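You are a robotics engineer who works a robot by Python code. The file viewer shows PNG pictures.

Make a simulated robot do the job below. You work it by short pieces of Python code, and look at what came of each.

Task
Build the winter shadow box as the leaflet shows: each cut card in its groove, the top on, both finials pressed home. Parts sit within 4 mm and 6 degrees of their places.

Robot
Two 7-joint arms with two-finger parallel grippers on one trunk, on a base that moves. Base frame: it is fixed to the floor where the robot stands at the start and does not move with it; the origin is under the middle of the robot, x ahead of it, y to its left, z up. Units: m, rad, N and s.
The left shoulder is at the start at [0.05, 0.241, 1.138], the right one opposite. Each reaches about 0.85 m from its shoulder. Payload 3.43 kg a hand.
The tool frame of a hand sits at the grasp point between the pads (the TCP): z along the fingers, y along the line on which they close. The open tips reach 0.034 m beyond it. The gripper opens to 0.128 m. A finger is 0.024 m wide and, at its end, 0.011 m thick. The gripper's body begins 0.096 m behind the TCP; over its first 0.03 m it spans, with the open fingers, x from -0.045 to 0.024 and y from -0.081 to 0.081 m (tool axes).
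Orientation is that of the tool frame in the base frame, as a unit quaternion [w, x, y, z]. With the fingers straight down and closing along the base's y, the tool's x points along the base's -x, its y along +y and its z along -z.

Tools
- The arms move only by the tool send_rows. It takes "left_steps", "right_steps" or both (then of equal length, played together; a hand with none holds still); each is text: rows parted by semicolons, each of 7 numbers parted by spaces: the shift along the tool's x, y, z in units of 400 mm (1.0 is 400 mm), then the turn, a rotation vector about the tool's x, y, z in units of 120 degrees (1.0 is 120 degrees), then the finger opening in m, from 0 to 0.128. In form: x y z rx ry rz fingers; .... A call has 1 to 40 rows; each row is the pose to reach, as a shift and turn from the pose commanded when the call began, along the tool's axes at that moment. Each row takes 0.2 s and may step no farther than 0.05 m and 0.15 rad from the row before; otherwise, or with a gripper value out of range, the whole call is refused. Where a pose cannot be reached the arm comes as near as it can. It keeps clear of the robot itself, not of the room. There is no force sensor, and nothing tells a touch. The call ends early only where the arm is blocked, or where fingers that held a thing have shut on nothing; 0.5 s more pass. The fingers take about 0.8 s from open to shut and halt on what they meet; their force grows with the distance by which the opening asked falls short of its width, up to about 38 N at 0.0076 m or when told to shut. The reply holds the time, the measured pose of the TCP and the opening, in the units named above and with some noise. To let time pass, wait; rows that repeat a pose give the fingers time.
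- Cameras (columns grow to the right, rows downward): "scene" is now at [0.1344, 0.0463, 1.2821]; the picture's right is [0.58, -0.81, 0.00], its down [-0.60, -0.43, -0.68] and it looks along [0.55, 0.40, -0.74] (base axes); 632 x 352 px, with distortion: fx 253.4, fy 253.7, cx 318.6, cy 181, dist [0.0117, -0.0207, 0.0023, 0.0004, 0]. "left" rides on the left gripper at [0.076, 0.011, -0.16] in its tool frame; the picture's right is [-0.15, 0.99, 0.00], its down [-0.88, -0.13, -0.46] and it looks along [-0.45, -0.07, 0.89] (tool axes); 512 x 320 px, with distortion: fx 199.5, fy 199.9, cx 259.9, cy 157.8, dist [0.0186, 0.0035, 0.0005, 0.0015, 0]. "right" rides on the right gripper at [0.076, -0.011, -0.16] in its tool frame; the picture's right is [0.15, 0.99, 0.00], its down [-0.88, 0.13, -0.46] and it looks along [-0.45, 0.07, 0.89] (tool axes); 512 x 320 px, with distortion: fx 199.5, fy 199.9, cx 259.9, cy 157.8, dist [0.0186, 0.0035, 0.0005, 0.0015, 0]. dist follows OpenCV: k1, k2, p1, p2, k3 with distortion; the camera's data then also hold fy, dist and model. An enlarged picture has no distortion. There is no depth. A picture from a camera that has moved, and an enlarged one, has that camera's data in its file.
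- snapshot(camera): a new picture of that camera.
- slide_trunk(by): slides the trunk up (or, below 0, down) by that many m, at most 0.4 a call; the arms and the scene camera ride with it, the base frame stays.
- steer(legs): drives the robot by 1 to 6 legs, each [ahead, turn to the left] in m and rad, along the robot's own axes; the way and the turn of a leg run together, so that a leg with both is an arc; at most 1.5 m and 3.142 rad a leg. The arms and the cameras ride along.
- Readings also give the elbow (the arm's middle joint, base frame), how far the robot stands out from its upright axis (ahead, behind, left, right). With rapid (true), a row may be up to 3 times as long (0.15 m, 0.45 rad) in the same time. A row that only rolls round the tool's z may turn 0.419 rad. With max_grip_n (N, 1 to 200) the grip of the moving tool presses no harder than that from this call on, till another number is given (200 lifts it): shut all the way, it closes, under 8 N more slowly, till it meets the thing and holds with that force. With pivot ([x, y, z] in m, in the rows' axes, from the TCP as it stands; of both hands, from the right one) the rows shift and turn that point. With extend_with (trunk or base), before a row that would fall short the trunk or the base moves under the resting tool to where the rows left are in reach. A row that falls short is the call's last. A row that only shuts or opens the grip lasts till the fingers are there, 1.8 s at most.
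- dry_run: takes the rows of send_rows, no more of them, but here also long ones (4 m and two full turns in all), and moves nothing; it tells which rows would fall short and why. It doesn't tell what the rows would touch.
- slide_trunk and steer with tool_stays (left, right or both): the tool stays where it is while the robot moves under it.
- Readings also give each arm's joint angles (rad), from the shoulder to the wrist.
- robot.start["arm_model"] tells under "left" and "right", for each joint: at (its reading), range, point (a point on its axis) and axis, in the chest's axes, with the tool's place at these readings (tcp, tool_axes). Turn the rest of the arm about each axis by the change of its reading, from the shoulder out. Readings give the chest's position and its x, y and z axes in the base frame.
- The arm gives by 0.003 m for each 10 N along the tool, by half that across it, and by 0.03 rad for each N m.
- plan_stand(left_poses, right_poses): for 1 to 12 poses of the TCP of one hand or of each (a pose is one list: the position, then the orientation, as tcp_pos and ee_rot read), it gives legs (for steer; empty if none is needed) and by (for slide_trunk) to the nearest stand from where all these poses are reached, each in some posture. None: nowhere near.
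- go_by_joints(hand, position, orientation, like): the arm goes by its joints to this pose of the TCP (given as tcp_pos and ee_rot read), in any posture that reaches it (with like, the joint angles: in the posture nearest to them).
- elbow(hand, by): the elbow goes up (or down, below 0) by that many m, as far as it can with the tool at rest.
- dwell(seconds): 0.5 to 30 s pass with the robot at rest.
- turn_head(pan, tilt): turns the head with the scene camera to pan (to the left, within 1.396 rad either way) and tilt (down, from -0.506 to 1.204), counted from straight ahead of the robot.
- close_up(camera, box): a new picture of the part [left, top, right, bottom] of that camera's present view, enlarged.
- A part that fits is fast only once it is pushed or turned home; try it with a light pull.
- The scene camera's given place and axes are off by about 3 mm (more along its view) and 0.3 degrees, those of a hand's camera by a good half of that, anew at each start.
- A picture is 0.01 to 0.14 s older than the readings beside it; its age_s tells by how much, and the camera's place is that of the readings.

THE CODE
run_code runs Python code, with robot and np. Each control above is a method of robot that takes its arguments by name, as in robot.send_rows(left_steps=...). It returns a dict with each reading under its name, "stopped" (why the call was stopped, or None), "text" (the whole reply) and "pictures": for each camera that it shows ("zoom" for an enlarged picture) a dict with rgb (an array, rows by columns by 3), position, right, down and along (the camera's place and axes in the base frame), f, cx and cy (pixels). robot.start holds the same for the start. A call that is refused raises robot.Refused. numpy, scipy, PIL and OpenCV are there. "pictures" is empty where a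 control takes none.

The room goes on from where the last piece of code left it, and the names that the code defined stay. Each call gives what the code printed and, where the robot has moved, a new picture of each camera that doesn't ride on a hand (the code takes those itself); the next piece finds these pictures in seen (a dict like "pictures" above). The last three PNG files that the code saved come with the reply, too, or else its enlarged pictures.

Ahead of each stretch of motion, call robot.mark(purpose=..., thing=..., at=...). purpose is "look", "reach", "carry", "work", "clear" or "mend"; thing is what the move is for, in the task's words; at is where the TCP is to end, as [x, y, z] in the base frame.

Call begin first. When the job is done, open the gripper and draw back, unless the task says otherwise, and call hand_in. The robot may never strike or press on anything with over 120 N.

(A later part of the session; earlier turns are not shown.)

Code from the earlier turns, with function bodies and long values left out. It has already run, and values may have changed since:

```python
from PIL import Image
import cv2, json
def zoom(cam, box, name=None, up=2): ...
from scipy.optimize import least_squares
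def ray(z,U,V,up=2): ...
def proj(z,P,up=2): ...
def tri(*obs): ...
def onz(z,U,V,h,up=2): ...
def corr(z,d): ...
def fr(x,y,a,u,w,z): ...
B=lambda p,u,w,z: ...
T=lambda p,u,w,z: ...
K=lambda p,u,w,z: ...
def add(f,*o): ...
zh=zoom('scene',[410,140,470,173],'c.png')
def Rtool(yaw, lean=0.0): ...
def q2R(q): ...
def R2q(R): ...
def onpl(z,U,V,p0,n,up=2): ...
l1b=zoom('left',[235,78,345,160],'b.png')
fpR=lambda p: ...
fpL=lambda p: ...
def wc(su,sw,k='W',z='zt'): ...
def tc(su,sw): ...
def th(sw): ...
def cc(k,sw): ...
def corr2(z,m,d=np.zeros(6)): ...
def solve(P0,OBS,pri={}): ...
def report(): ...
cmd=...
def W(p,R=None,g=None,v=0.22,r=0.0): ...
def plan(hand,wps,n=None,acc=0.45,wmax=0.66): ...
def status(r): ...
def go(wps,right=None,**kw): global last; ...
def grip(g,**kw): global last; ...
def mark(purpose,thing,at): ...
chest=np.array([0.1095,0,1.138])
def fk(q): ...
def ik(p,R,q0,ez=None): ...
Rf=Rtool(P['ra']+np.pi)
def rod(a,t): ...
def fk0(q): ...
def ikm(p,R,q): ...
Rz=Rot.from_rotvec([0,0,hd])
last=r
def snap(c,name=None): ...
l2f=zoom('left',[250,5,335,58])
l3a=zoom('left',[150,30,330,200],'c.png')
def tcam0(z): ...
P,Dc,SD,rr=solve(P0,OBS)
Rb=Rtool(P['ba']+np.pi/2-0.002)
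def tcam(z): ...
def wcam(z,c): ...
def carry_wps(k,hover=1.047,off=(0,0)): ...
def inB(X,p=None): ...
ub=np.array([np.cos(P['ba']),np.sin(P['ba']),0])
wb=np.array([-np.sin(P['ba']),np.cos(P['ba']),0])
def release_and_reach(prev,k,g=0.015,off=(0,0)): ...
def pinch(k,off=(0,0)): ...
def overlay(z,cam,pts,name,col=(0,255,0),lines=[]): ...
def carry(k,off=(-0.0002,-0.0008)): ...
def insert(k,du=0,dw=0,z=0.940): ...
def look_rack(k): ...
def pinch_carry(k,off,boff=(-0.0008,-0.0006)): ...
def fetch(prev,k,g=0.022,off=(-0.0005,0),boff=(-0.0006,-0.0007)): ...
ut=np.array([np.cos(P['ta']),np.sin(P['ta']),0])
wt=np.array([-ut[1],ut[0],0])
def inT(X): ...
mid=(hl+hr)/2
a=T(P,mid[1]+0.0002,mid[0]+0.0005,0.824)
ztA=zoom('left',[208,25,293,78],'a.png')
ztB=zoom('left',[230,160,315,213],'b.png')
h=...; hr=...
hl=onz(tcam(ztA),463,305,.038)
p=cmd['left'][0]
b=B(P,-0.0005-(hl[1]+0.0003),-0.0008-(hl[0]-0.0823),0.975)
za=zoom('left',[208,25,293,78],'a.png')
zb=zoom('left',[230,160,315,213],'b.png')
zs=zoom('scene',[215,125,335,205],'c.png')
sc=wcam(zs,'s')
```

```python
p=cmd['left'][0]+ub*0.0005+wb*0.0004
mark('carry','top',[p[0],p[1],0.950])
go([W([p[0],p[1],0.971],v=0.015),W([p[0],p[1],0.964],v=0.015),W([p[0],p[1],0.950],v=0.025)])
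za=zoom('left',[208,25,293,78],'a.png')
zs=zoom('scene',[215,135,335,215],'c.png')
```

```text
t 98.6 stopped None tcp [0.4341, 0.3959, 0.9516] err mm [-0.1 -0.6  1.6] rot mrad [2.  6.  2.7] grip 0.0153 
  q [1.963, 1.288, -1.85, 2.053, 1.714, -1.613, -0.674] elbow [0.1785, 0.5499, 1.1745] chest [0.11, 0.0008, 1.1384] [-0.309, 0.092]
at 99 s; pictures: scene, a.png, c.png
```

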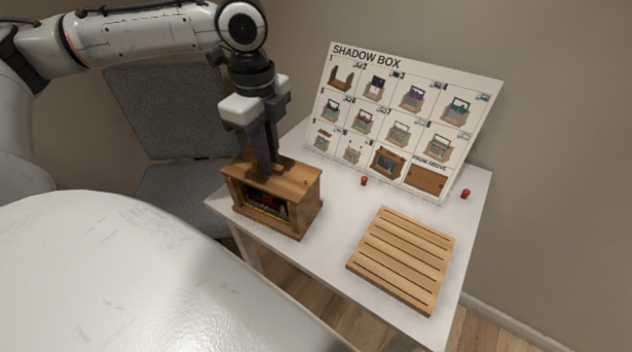

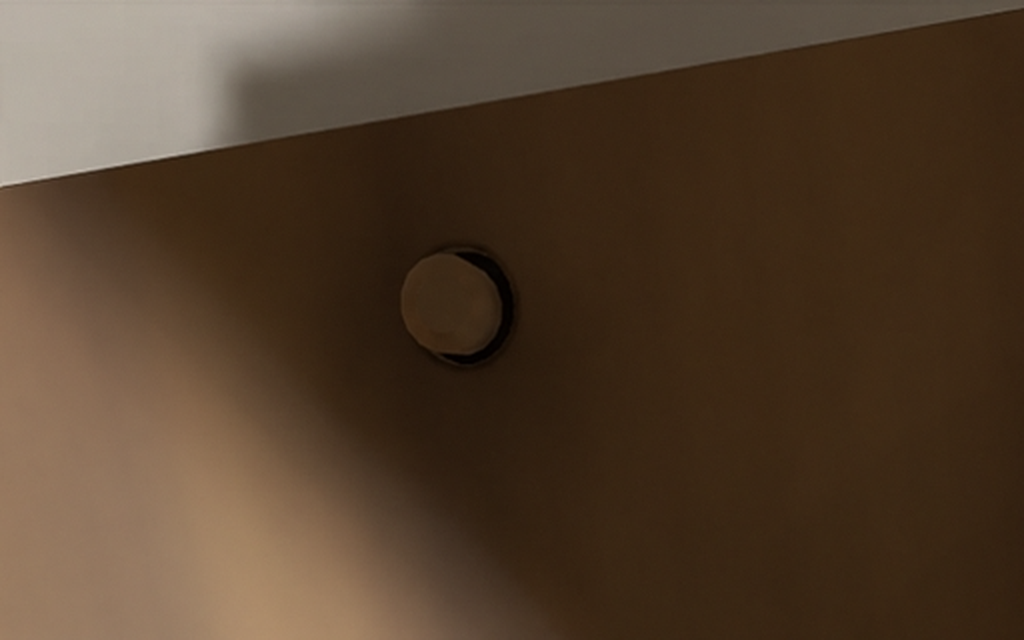

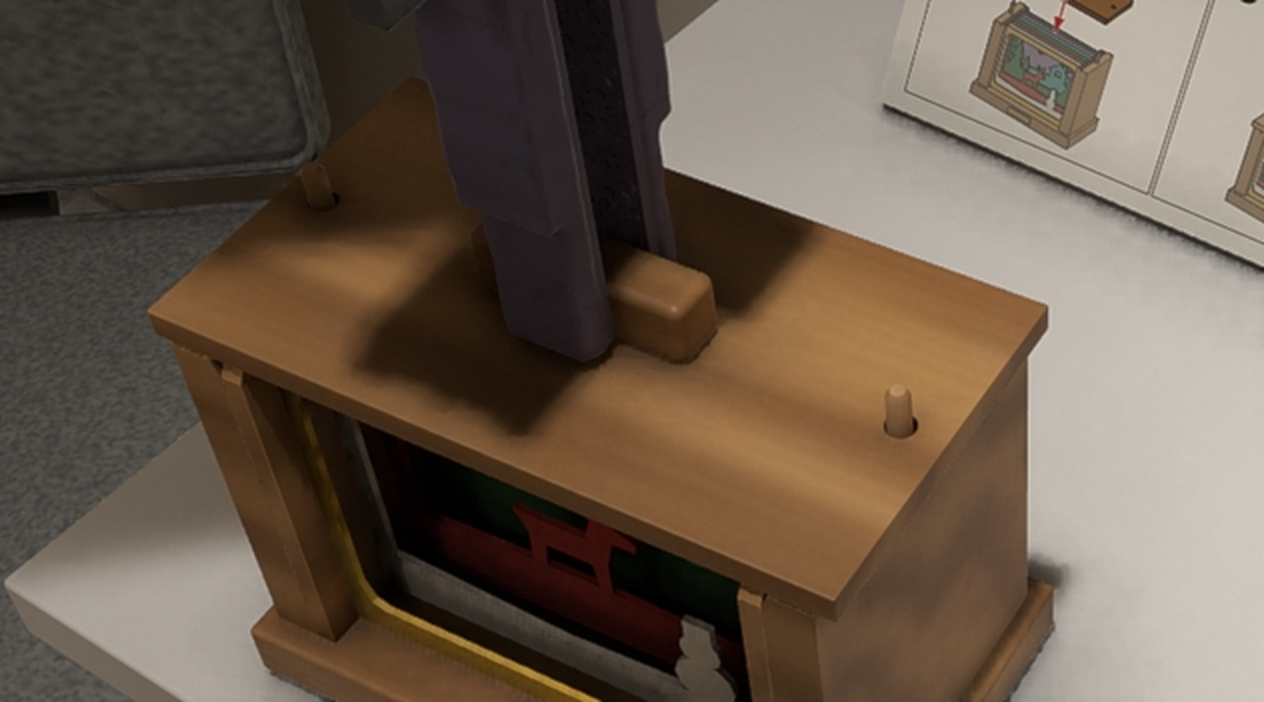

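```python
sc=wcam(zs,'s')
print('hole R',inB(onpl(sc,901,427,B(P,0,0,0),ub)),'peg tip R',inB(onpl(sc,897,389,B(P,0,0,0),ub)),'hole L',inB(onpl(sc,324,201,B(P,0,0,0),ub)))
print([inB(onz(sc,*uv,.9122))[:2] for uv in [(148,310),(835,601),(1048,306)]])
zf1=zoom('scene',[340,167,388,194]); zf2=zoom('scene',[441,180,489,207])
for z,n_ in ((zf1,'a.png'),(zf2,'b.png')):
    im=z['rgb']; Image.fromarray(im[95:255,196:436]).resize((1200,800),Image.BICUBIC).save(n_); print(z['f'])
zoom('scene',[352,128,382,150],'c.png')
```

```text
hole R [ 0.     -0.0831  0.9143] peg tip R [ 0.     -0.0826  0.9266] hole L [-0.      0.0822  0.9151]
[array([-0.048 ,  0.0971]), array([-0.0485, -0.0942]), array([ 0.0522, -0.0941])]
3156.5
3156.5
at 99 s; pictures: a.png, b.png, c.png
```

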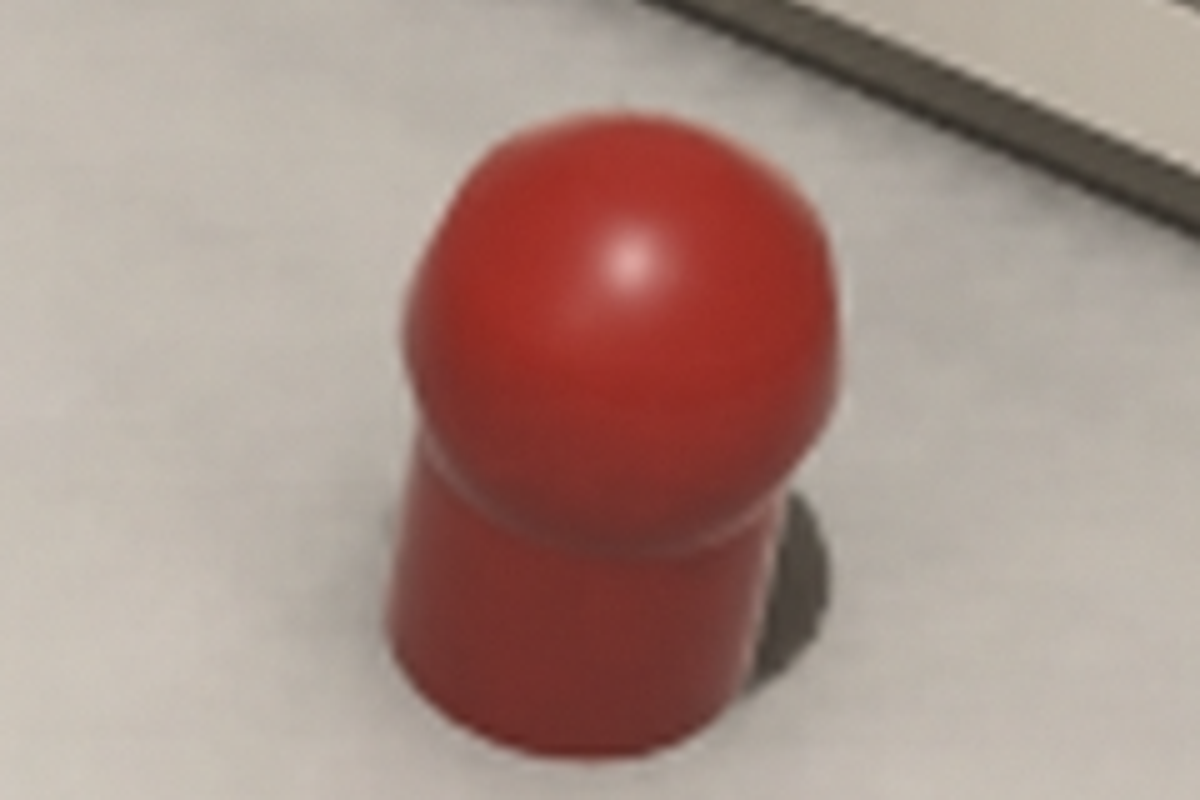

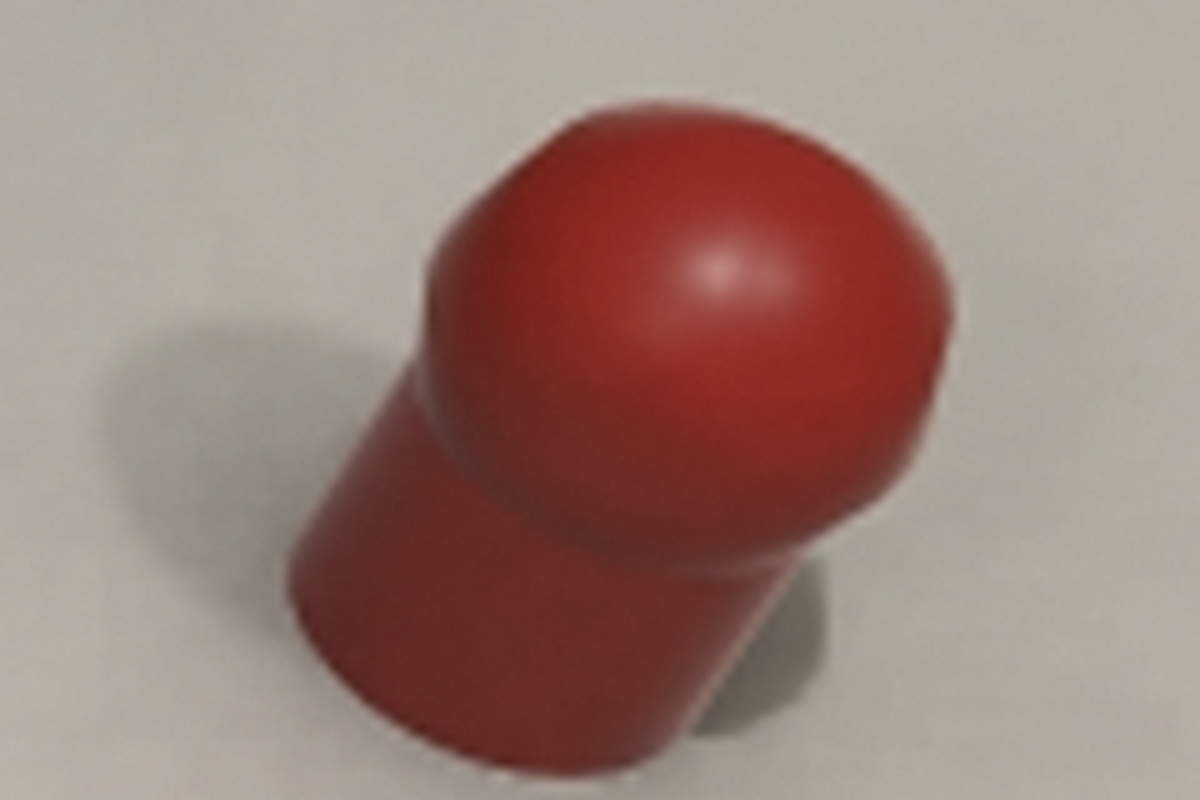

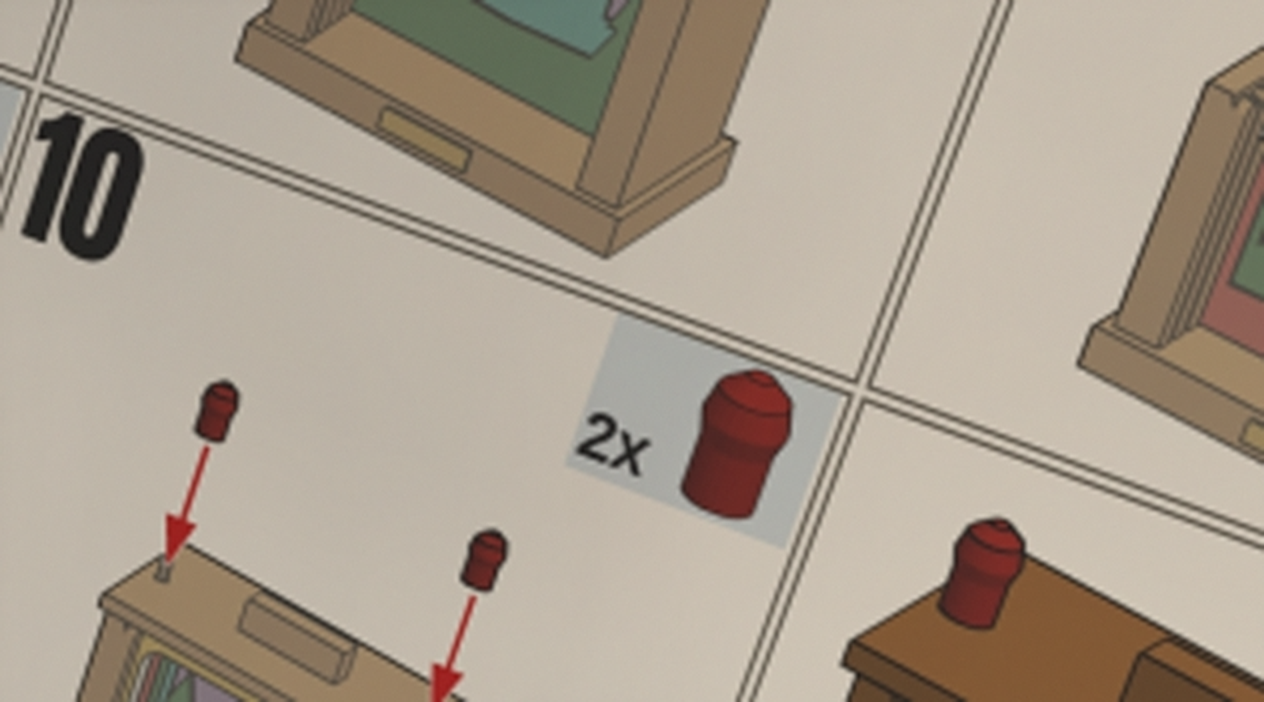

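```python
p=cmd['left'][0]; mark('carry','top',[p[0],p[1],0.9475]); go([W([p[0],p[1],0.9475],v=0.02)])
zs=zoom('scene',[215,135,335,215],'c.png')
def redcont(z,near=None,rad=1e9,thr=0.33):
    im=cv2.GaussianBlur(cv2.resize(z['rgb'],None,fx=2,fy=2,interpolation=cv2.INTER_CUBIC).astype(np.float32),(0,0),1.0)
    s=(im[...,0]-im[...,1])/(im[...,0]+10)
    cs,_=cv2.findContours((s>thr).astype(np.uint8),cv2.RETR_EXTERNAL,cv2.CHAIN_APPROX_NONE)
    cs=[c for c in cs if len(c)>60]
    c=max(cs,key=lambda c:cv2.pointPolygonTest(c,(float(near[0]),float(near[1])),True))[:,0].astype(float)
    return c[::max(1,len(c)//90)]
def rays(cam,C): return np.array(cam['position']),np.array([ray(cam,u,v)[1] for u,v in C])
def sil(o,Dr,base,ax,hs,rs):
    H=np.concatenate([np.linspace(hs[i],hs[i+1],14) for i in range(len(hs)-1)]); Rr_=np.interp(H,hs,rs)
    t=((base-o)@ax+H[None,:])/(Dr@ax)[:,None]
    X=o+Dr[:,None,:]*t[...,None]-(base+H[:,None]*ax)[None]
    return (np.linalg.norm(X,axis=2)-Rr_).min(1)
F={1:np.array([P['f1x'],P['f1y'],P['z0']]),2:np.array([P['f2x'],P['f2y'],P['z0']])}
V=[]
for k,z,c in [(1,zf1,wcam(zf1,'s')),(2,zf2,wcam(zf2,'s')),(1,l1b,corr2(l1b,Dc['l'],Dc['l1'])),(1,l2f,corr2(l2f,Dc['l'],Dc['l2'])),(2,l3a,corr2(l3a,Dc['l'],Dc['l3'])),(2,zh,corr2(zh,Dc['s'],Dc['s0']))]:
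    V.append((k,)+rays(c,redcont(z,proj(c,F[k]+[0,0,.015])[0])))
def prof(x): return np.array([0,x[0],x[1],x[2],x[3]]),np.array([x[4],x[4],x[5],x[6],0.0028])
def rs_(x): return np.concatenate([sil(o,Dr,F[k]+[x[7+2*i],x[8+2*i],0],np.array([0,0,1.]),*prof(x)) for i,(k,o,Dr) in enumerate(V)])*1000
s=least_squares(rs_,np.r_[.013,.018,.024,.028,.0075,.0085,.0075,np.zeros(12)],x_scale=.001,loss='soft_l1',f_scale=.2)
print(s.x[:7]*1000,s.x[7:].reshape(-1,2)*1000,np.std(s.fun)); FH,FR=prof(s.x)
```

```text
t 98.9 stopped None tcp [0.434, 0.3959, 0.9515] err mm [-0.2 -0.6  4. ] rot mrad [1.2 1.6 2.7] grip 0.0153 
  q [1.962, 1.29, -1.848, 2.053, 1.71, -1.611, -0.674] elbow [0.1785, 0.5499, 1.1745] chest [0.1096, 0.0006, 1.1385] [-0.309, 0.092]
[11.0762 18.806  24.8755 28.5752  6.5992  8.8183  7.2708] [[-2.7288 -1.4939]
 [-3.5028 -0.1649]
 [-1.098  -0.1095]
 [-0.1588 -0.3949]
 [-1.4944  0.9414]
 [-3.6454 -0.2588]] 0.3943341061440799
at 99 s; pictures: scene, c.png
```

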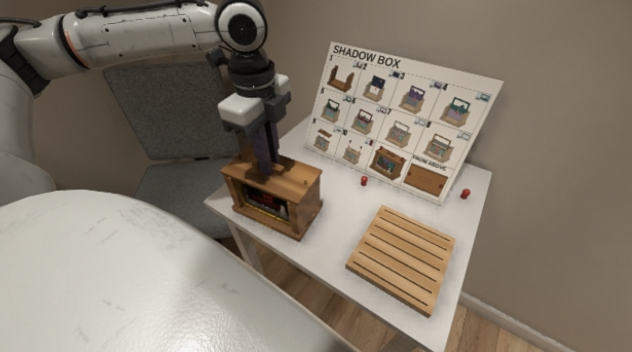

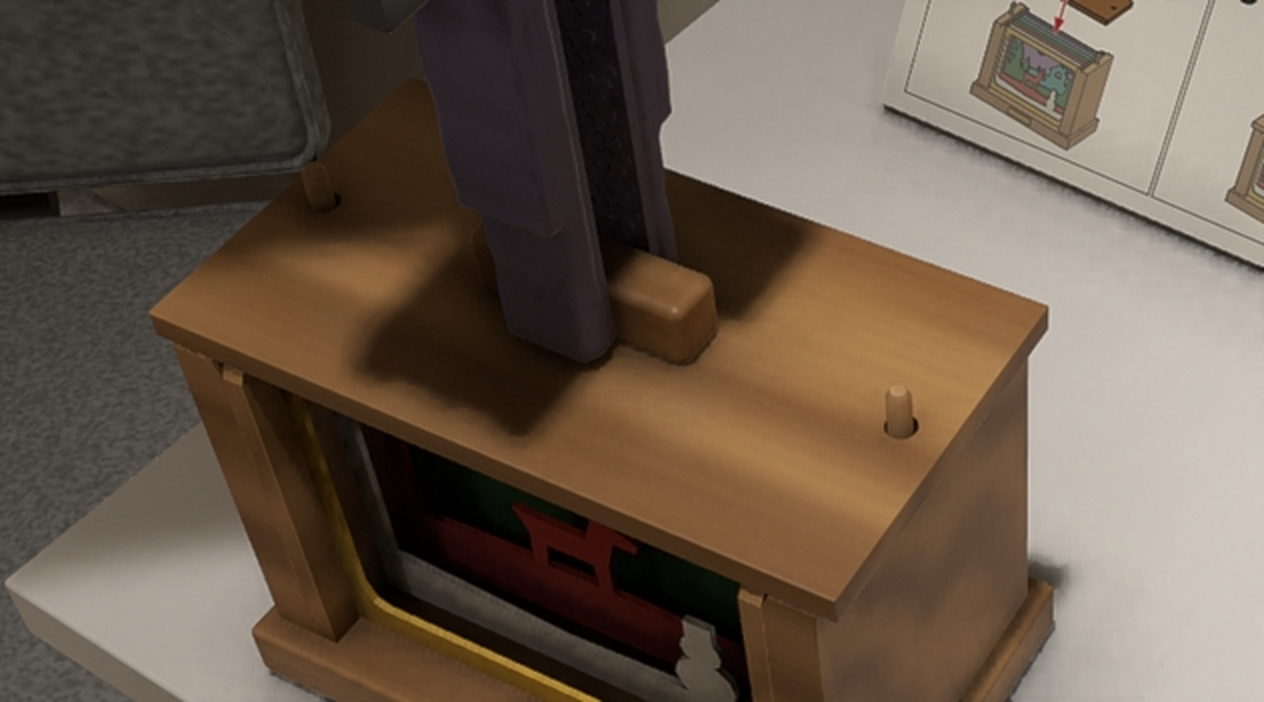

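```python
sc=wcam(zs,'s'); pl_=B(P,-P['D'],0,0)
print('top upper/lower edge, wall top',[inB(onpl(sc,*uv,pl_,ub)).round(4) for uv in [(835,601),(835,622),(149,311),(159,334)]])
ZT=0.779; F[1][2]=F[2][2]=ZT
VV=[(1,zf1,wcam(zf1,'s')),(2,zf2,wcam(zf2,'s')),(1,l1b,corr2(l1b,Dc['l'],Dc['l1'])),(1,l2f,corr2(l2f,Dc['l'],Dc['l2'])),(2,l3a,corr2(l3a,Dc['l'],Dc['l3'])),(2,zh,corr2(zh,Dc['s'],Dc['s0']))]
def prof(x): return np.array([0,x[0],x[1],x[2],x[3]]),np.array([x[4],x[4],x[5],x[6],0.0028])
V=[(k,)+rays(c,redcont(z,proj(c,F[k]+[0,0,.015])[0],thr=0.28)) for k,z,c in VV]
s=least_squares(rs_,np.r_[.014,.019,.025,.029,.0075,.0085,.0075,np.zeros(12)],x_scale=.001,loss='soft_l1',f_scale=.2,diff_step=None,jac='3-point')
print(s.x[:7]*1000,s.x[7:].reshape(-1,2)*1000,np.std(s.fun),s.nfev); FH,FR=prof(s.x)
def rings(base,ax=np.array([0,0,1.]),idx=range(5)):
    a=np.cross(ax,[1,0,0]); a/=np.linalg.norm(a); b=np.cross(ax,a); t=np.linspace(0,2*np.pi,40)
    return [base+FH[i]*ax+FR[i]*(np.outer(np.cos(t),a)+np.outer(np.sin(t),b)) for i in idx]
overlay(zf1,VV[0][2],[],'a.png',lines=rings(F[1]+[s.x[7],s.x[8],0]))
overlay(zf2,VV[1][2],[],'b.png',lines=rings(F[2]+[s.x[9],s.x[10],0]))
```

```text
top upper/lower edge, wall top [array([-0.0502, -0.0953,  0.9148]), array([-0.0502, -0.0947,  0.9072]), array([-0.0502,  0.0939,  0.9154]), array([-0.0502,  0.0937,  0.9077])]
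[11.4608 18.5575 24.6447 28.5081  7.1175  9.0238  7.4312] [[-0.4608 -0.2078]
 [-0.5195  0.0009]
 [ 0.1984 -0.5011]
 [ 0.0816 -0.1936]
 [ 0.1521 -0.1027]
 [-0.1611 -0.0197]] 0.2780880437089163 20
at 99 s; pictures: a.png, b.png
```

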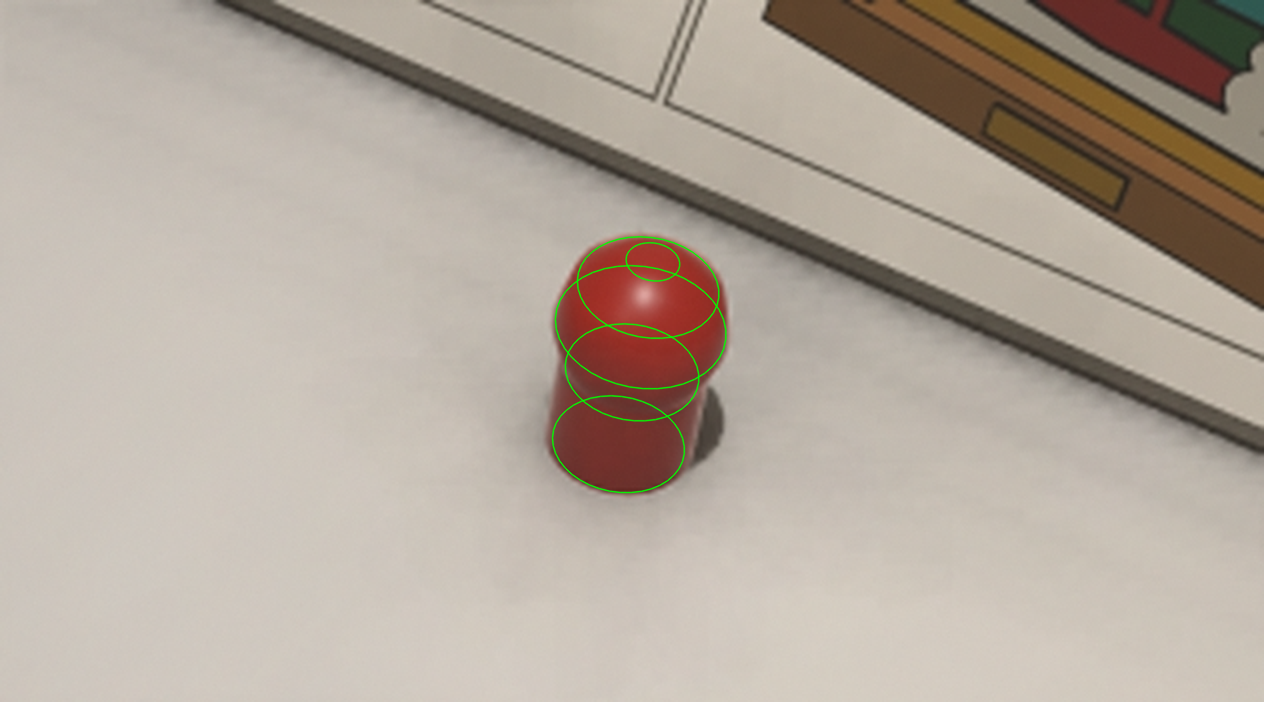

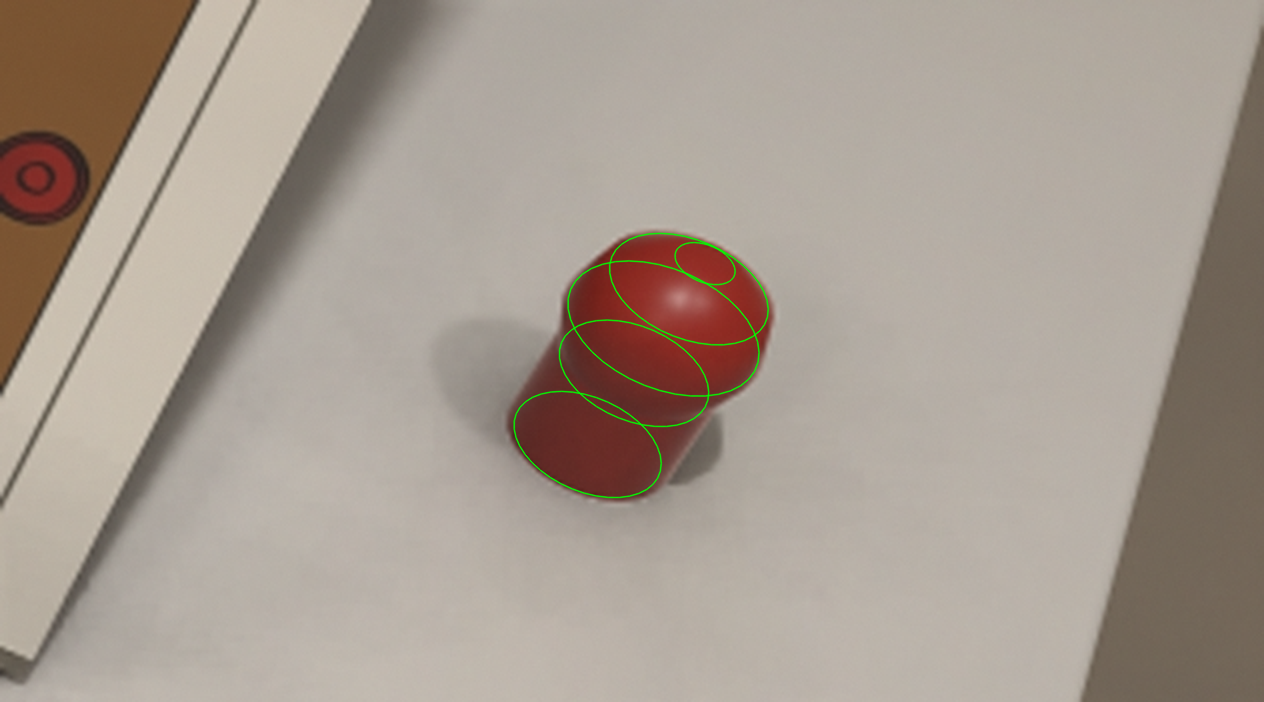

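```python
FH=np.array([0,.013,.0185,.025,.0285]); FR=np.array([.008,.0075,.0093,.0077,.003])
br=onz(VV[1][2],30,668,ZT+.001); print('leaflet bottom right',br,br@ut,br@wt,'f2',F[2]@ut,F[2]@wt)
sl=np.radians(29); up_=ut*np.sin(sl)+np.array([0,0,np.cos(sl)])
def boxpts(x,y,z): return np.array(np.meshgrid(np.linspace(*x,6),np.linspace(*y,9),np.linspace(*z,7))).reshape(3,-1).T
def hand(g): return np.concatenate([boxpts((-.012,.012),(-g/2-.013,g/2+.013),(0,.034)),boxpts((-.012,.012),(-g/2-.022,g/2+.022),(-.096,0)),boxpts((-.045,.024),(-.081,.081),(-.126,-.096)),boxpts((-.06,.04),(-.081,.081),(-.2,-.126))])
def leafclear(p,R,g):
    X=R.apply(hand(g))+p-br; a=np.clip(X@wt,0,.42); b=np.clip(X@up_,0,.3)
    return np.linalg.norm(X-np.outer(a,wt)-np.outer(b,up_),axis=1).min(),(R.apply(hand(g))+p)[:,2].min()-ZT
def fpose(base,R,d): return base+[0,0,.0185]-R.apply([0,0,d])
for yaw in (191,200,210):
  for ln in (25,30):
    R=Rtool(np.radians(yaw),-np.radians(ln)); p=fpose(F[2],R,.025)
    q,e,el,m=ikm(Rz.inv().apply(p-chest),(Rz.inv()*R).as_matrix(),np.array([1.6,0.6,-1.4,1.8,1.8,-1.5,0.3]))
    print(yaw,ln,np.round(leafclear(p,R,.032),3),q.round(2),round(e,4),round(m,2))
print('f1',leafclear(fpose(F[1],Rf,.0225),Rf,.034))
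def dry(poses):
    p0,R0,g=cmd['left']
    return robot.dry_run(left_steps='; '.join(' '.join('%.5f'%x for x in np.r_[R0.inv().apply(np.array(p)-p0)/.4,(R0.inv()*R).as_rotvec()/np.radians(120),g]) for p,R in poses))['text']
Rp1=Rtool(np.radians(205)); Rf2=Rtool(np.radians(195),-np.radians(28)); Rp2=Rtool(np.radians(210),-np.radians(28)); Z=np.array([0,0,1.])
pR=B(P,0,-P['pw'],.9145); pL=B(P,0,P['pw'],.9145)
g1=fpose(F[1],Rf,.0225); g2=fpose(F[2],Rf2,.025); h1=fpose(pR,Rp1,.0225); h2=fpose(pL,Rp2,.025)
print(dry([(cmd['left'][0]+.05*Z,Rb),(g1+.15*Z,Rf),(g1,Rf),(g1+.17*Z,Rf),(h1+.04*Z,Rp1),(h1-.01*Z,Rp1),(h1+.05*Z,Rp1),(g2-Rf2.apply(.12*Z),Rf2),(g2,Rf2),(g2-Rf2.apply(.18*Z),Rf2),(h2+.06*Z,Rp2),(h2-.01*Z,Rp2)]))
```

```text
leaflet bottom right [0.7227 0.1133 0.78  ] 0.7310782635636318 -0.025388494676249786 f2 0.7937985872348625 -0.06571128060834762
191 25 [0.003 0.005] [ 1.38 -0.19 -1.58  0.54  1.11 -1.13  0.88] 0.0 0.21
191 30 [0.003 0.005] [ 1.35 -0.1  -1.57  0.74  0.95 -1.12  1.04] 0.0 0.3
200 25 [0.005 0.005] [ 1.38 -0.31 -1.6   0.34  1.12 -1.14  0.97] 0.0 0.09
200 30 [0.006 0.005] [ 1.35 -0.2  -1.58  0.6   0.94 -1.16  1.15] 0.0 0.2
210 25 [0.009 0.005] [ 1.38 -0.45 -1.68  0.11  1.19 -1.16  1.05] 0.015 -0.05
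210 30 [0.01  0.005] [ 1.36 -0.42 -1.63  0.22  1.01 -1.14  1.17] 0.0 -0.02
f1 (np.float64(0.026936834555440173), np.float64(0.006999999999999895))
every row is in reach
at 99 s; pictures: scene
```

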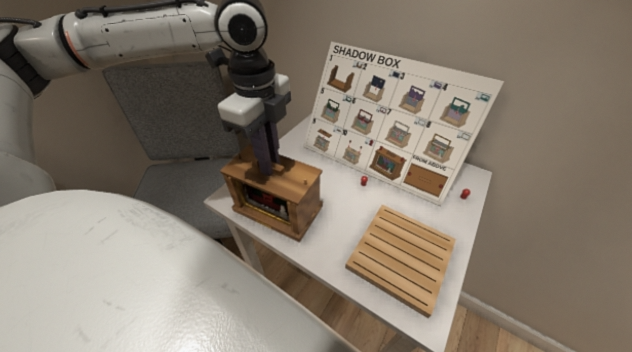

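```python
p=cmd['left'][0]; mark('clear','top',[p[0],p[1],0.995])
go([W([p[0],p[1],0.9505],None,0.034,v=0.005)],max_grip_n=200)
assert last['left_grip_width']>0.025
mark('reach','first finial',g1)
go([W([p[0],p[1],1.0],r=0.02,v=.15),W([g1[0],g1[1],0.98],Rf,r=0.06),W(g1+0.035*Z,v=0.14)])
za=zoom('left',[215,115,300,168]); c=wcam(za,'l'); overlay(za,c,[],'a.png',lines=rings(F[1],idx=[0,2]))
zs=zoom('scene',[205,135,400,245],'b.png')
zs0=zoom('scene',[215,135,335,215],'c.png')
```

```text
t 100.3 stopped None tcp [0.4329, 0.3956, 0.9507] err mm [-1.3 -0.9  0.2] rot mrad [-0.4  2.8  2.7] grip 0.0343 
  q [1.96, 1.292, -1.848, 2.059, 1.71, -1.611, -0.67] elbow [0.1773, 0.5468, 1.1726] chest [0.11, 0.0009, 1.1383] [-0.309, 0.092]
t 104.4 stopped None tcp [0.6472, 0.2976, 0.8549] err mm [-1.1  0.5 -0.1] rot mrad [ 4.2 -1.6 -0.6] grip 0.0343 
  q [1.663, 0.497, -1.909, 1.182, 1.759, -1.332, 0.688] elbow [0.3796, 0.4168, 1.1563] chest [0.1094, 0.0007, 1.1385] [-0.309, 0.092]
at 104 s; pictures: scene, a.png, b.png, c.png
```

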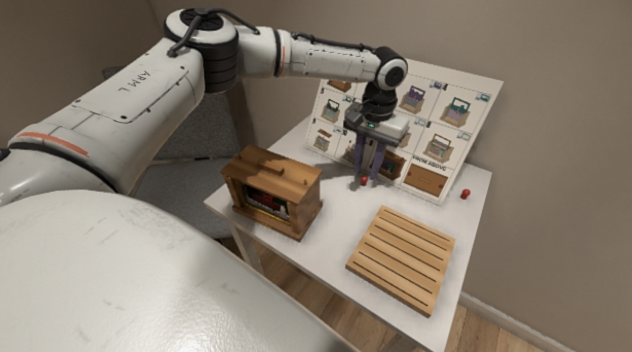

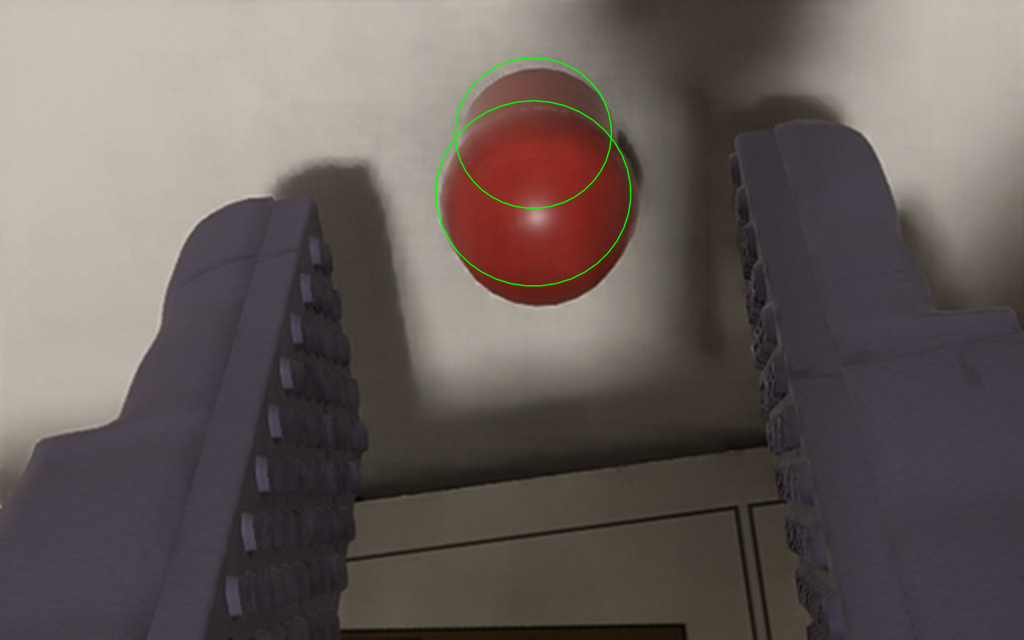

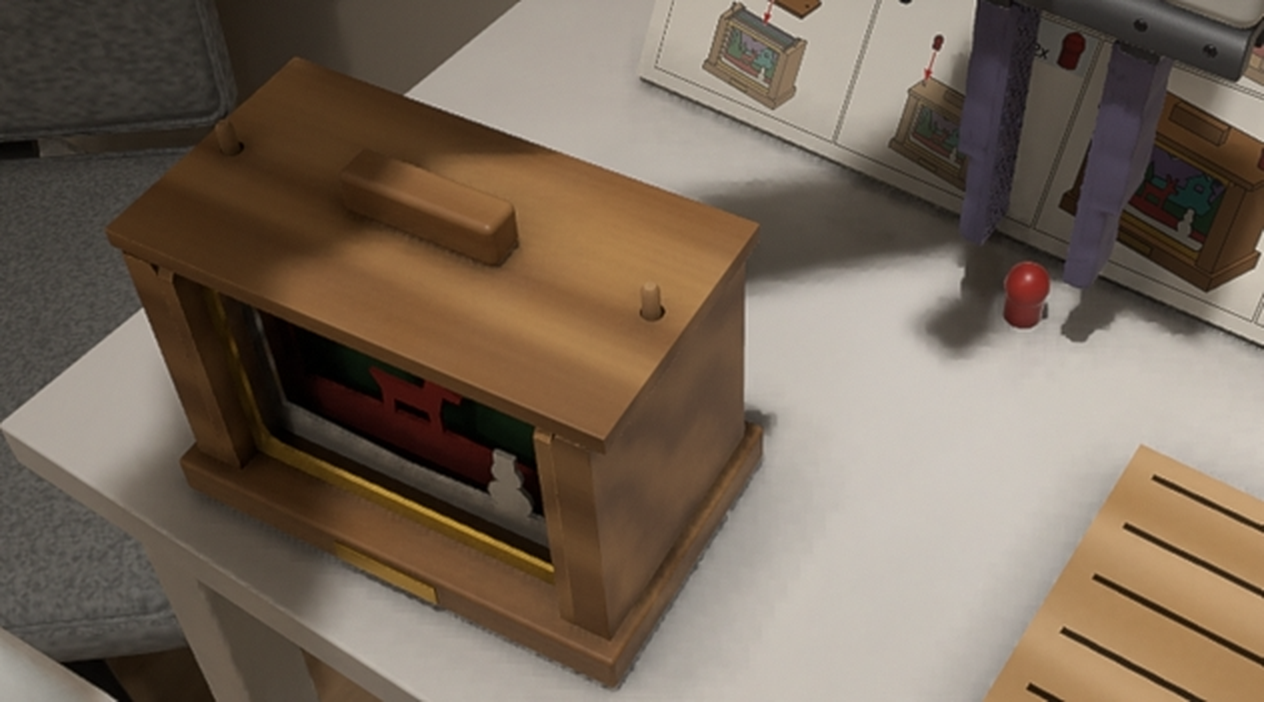

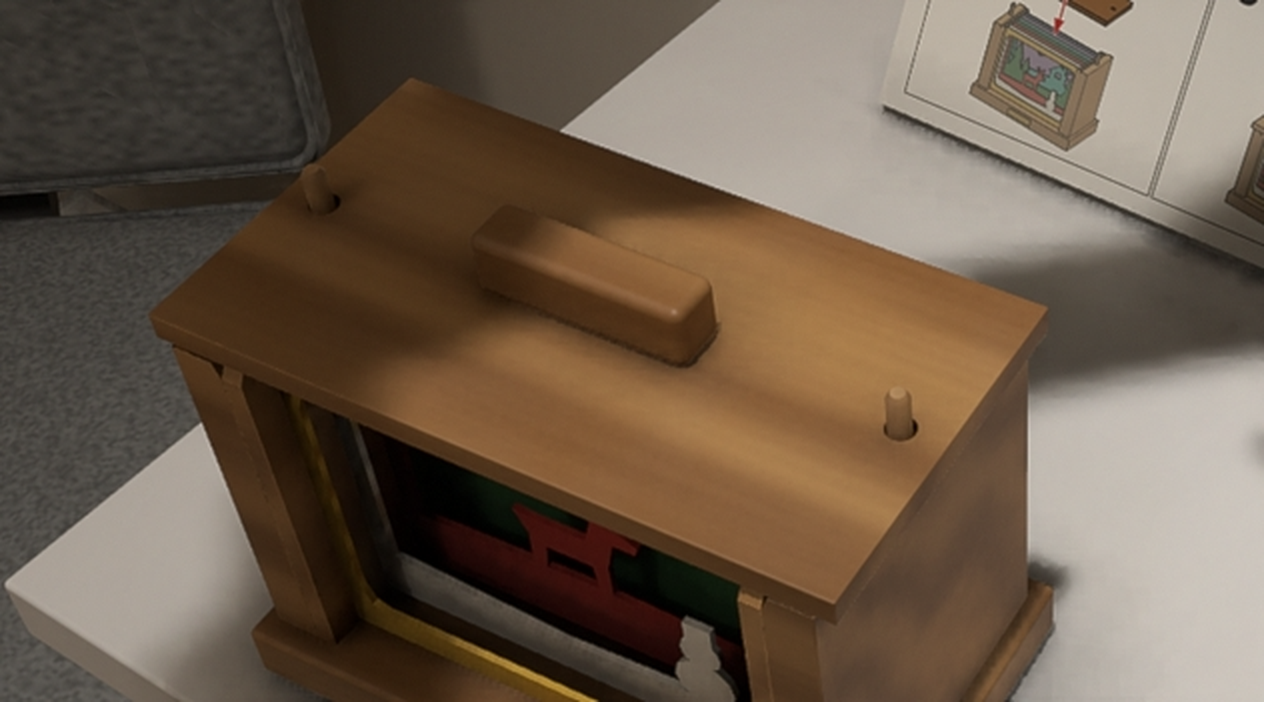

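```python
def fitfin(z,cam,b0,ax,thr=0.2,C=None):
    C=redcont(z,proj(cam,b0+ax*.015)[0],thr=thr) if C is None else C; o,Dr=rays(cam,C)
    e1=np.cross(ax,[0,1,0]); e1/=np.linalg.norm(e1); e2=np.cross(ax,e1)
    s=least_squares(lambda x:sil(o,Dr,b0+x[0]*e1+x[1]*e2,ax,FH,FR)*1000,[0,0],x_scale=.001,loss='soft_l1',f_scale=.2,jac='3-point')
    return b0+s.x[0]*e1+s.x[1]*e2,np.std(s.fun)
b,e=fitfin(za,tcam(za),np.array([0,0,.855-ZT]),-Z); print(b,e); assert np.abs(b[:2]).max()<.004
a=g1+Rf.apply([b[0]*0.7,b[1]+.0002,0]); mark('reach','first finial',a)
go([W(a+.022*Z,v=.06),W(a,None,0.028,v=.06)])
grip(0.0,max_grip_n=34)
za1=zoom('left',[215,120,300,173],'a.png'); zs=zoom('scene',[340,160,388,194],'b.png')
```

```text
[-0.0004 -0.0006  0.076 ] 0.2111134193944742
t 105.7 stopped None tcp [0.6476, 0.2982, 0.8191] err mm [-1.   1.4 -0.9] rot mrad [ 4.   0.4 -0.6] grip 0.0286 
  q [1.613, 0.476, -1.946, 1.145, 1.756, -1.265, 0.675] elbow [0.3843, 0.41, 1.1434] chest [0.1095, 0.0007, 1.1381] [-0.309, 0.092]
t 106.8 stopped None tcp [0.6475, 0.2983, 0.8191] err mm [-1.1  1.5 -0.9] rot mrad [ 4.   0.4 -0.6] grip 0.0175 
  q [1.613, 0.476, -1.946, 1.147, 1.756, -1.265, 0.675] elbow [0.3843, 0.41, 1.1434] chest [0.1094, 0.0007, 1.1381] [-0.309, 0.092]
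at 107 s; pictures: scene, a.png, b.png
```

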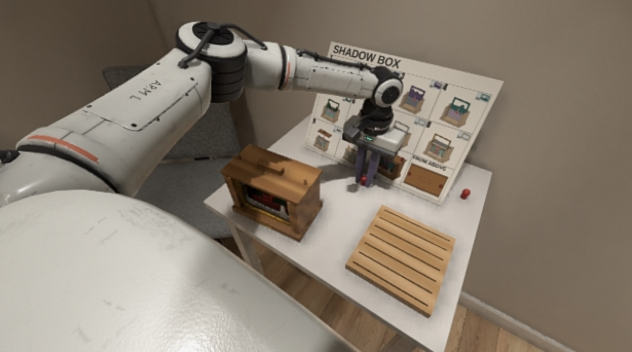

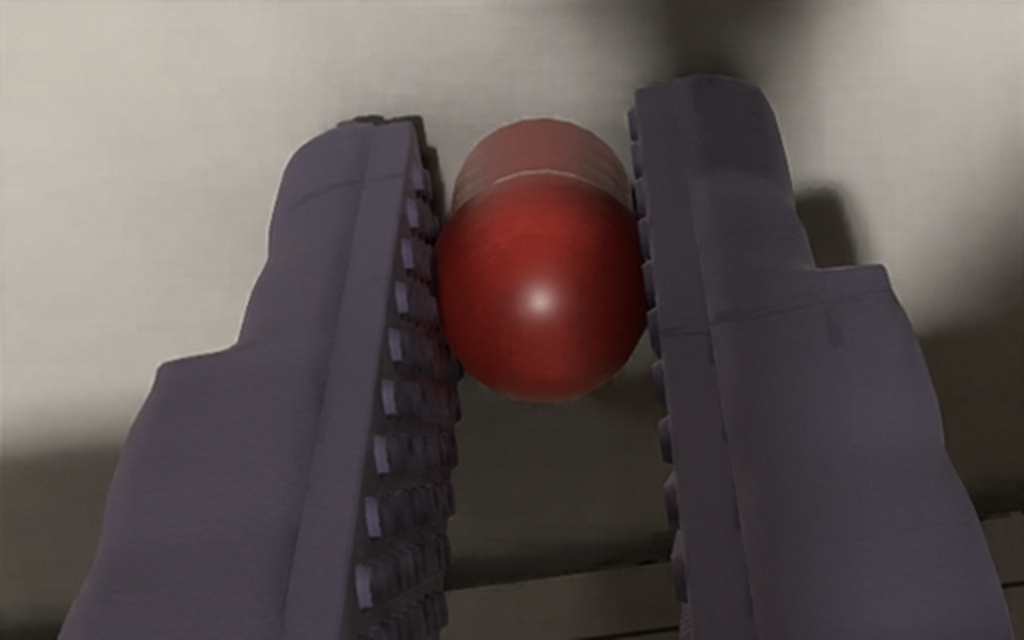

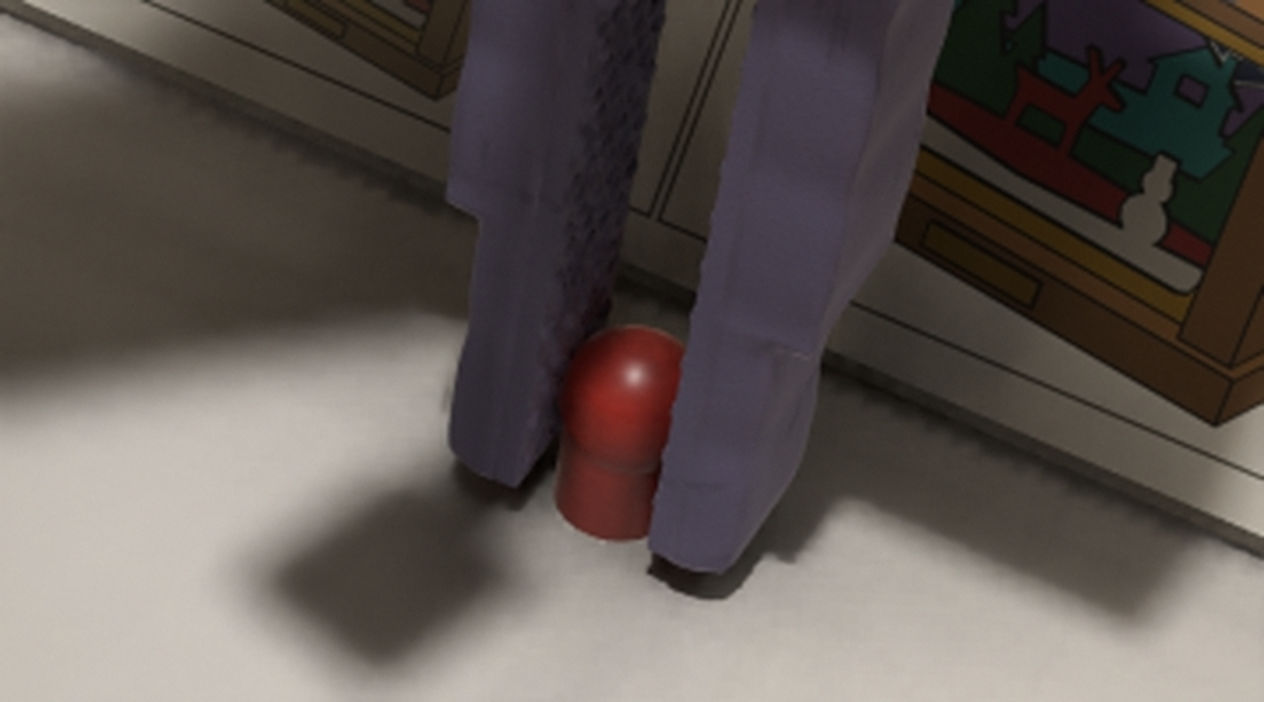

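```python
fb,e=fitfin(za1,tcam(za1),np.array([0,0,.0405]),-Z); print(fb,e)
pegR=B(P,-0.0002,-P['pw']-0.0004,0.9265); a=pegR+0.028*Z-Rp1.apply(fb); p=cmd['left'][0]
mark('carry','first finial',a-0.028*Z)
go([W(p+.01*Z,v=.06),W([p[0],p[1],a[2]+.012],r=0.07),W(a+.012*Z,Rp1,r=.012),W(a,v=.05)])
za=zoom('left',[215,115,300,168],'a.png'); zs=zoom('scene',[275,145,335,190],'b.png')
```

```text
[ 0.0001 -0.001   0.0405] 1.1187086627985627
t 109.4 stopped None tcp [0.4571, 0.3173, 0.9967] err mm [-1.  -0.6  1.7] rot mrad [ 0.4 -2.   1.2] grip 0.0175 
  q [2.115, 1.03, -1.897, 2.037, 1.878, -1.58, 1.25] elbow [0.2355, 0.5236, 1.2252] chest [0.11, -0.0003, 1.1379] [-0.309, 0.092]
at 109 s; pictures: scene, a.png, b.png
```

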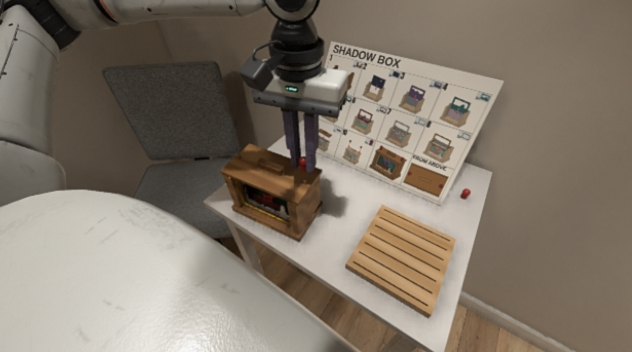

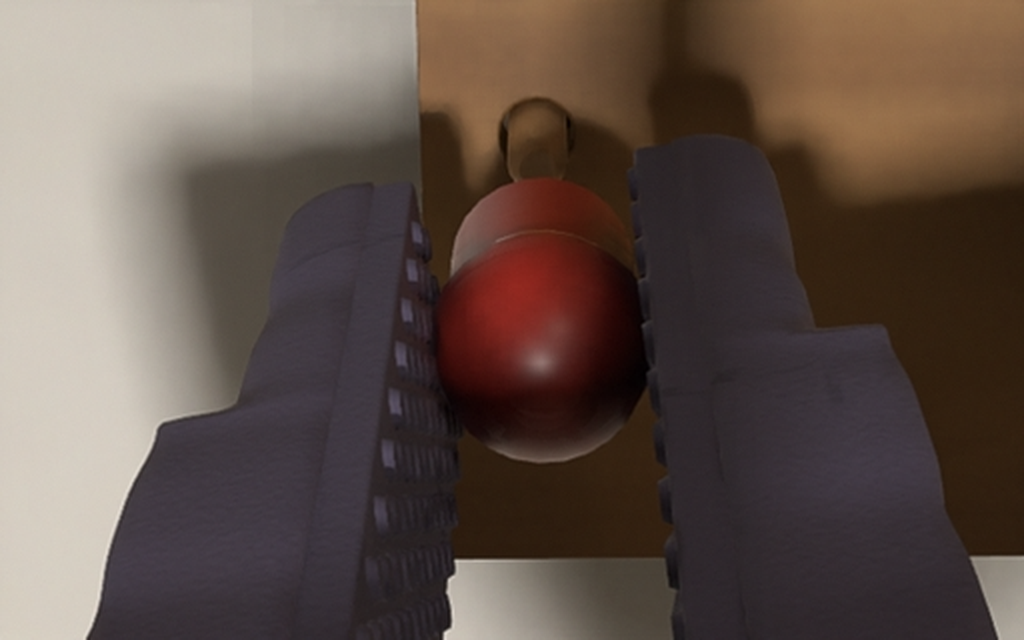

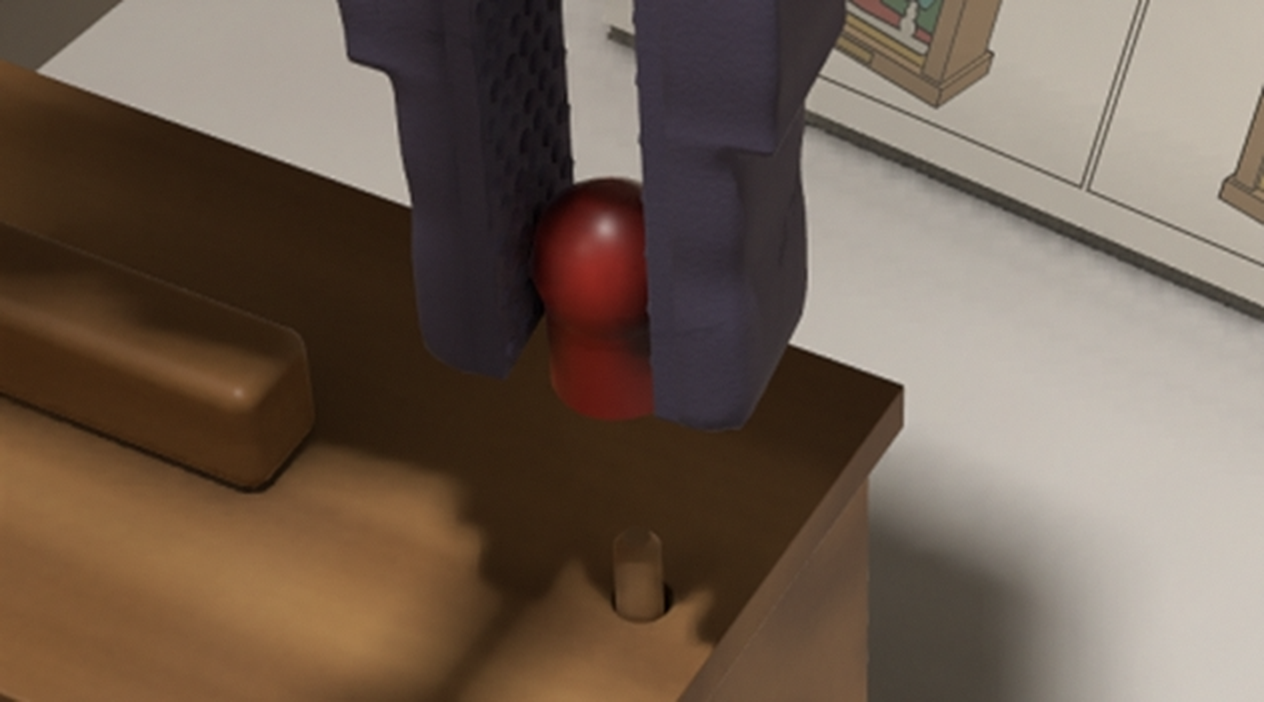

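```python
Ch=np.array([(453,255),(463,220),(487,193),(520,180),(545,178),(580,186),(610,208),(628,240),(436,340),(447,385),(480,437),(545,462),(605,443),(640,395)],float)
tz=tcam(za); fb,e=fitfin(za,tz,np.array([0,0,.0405]),-Z,C=Ch); print('finial tool',fb,e, fitfin(za,tz,np.array([0,0,.0405]),-Z,C=Ch[:8]))
for h in (.068,.069,.070): print('peg tool',onz(tz,539,168,h))
sc=wcam(zs,'s'); Cs=np.array([(550,370),(560,398),(585,414),(615,419),(648,411),(533,255),(545,215),(575,186),(610,178),(638,183)],float)
pg=onz(sc,637,540,.9265); print('peg scene',pg,inB(pg))
for dz in (.0275,.0285,.0295):
    fs,e=fitfin(zs,sc,pg+dz*Z,Z,C=Cs); print(dz,'peg-finial in tool',Rp1.inv().apply(pg-fs),e)
overlay(za,tz,[],'a.png',lines=rings(fb,-Z)); overlay(zs,sc,[pg],'b.png',lines=rings(fs))
```

```text
finial tool [ 0.0003 -0.0001  0.0405] 0.19308758019765357 (array([ 0.0002, -0.0003,  0.0405]), np.float64(0.06490079354461462))
peg tool [-0.0003 -0.0006  0.068 ]
peg tool [-0.0006 -0.0007  0.069 ]
peg tool [-0.0009 -0.0007  0.07  ]
peg scene [0.4578 0.3167 0.9265] [-0.0009 -0.0834  0.9265]
0.0275 peg-finial in tool [ 0.001  -0.0016  0.0275] 0.29566436803386326
0.0285 peg-finial in tool [ 0.     -0.0011  0.0285] 0.3289126814091955
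0.0295 peg-finial in tool [-0.0009 -0.0006  0.0295] 0.3629647502167901
at 109 s; pictures: a.png, b.png
```

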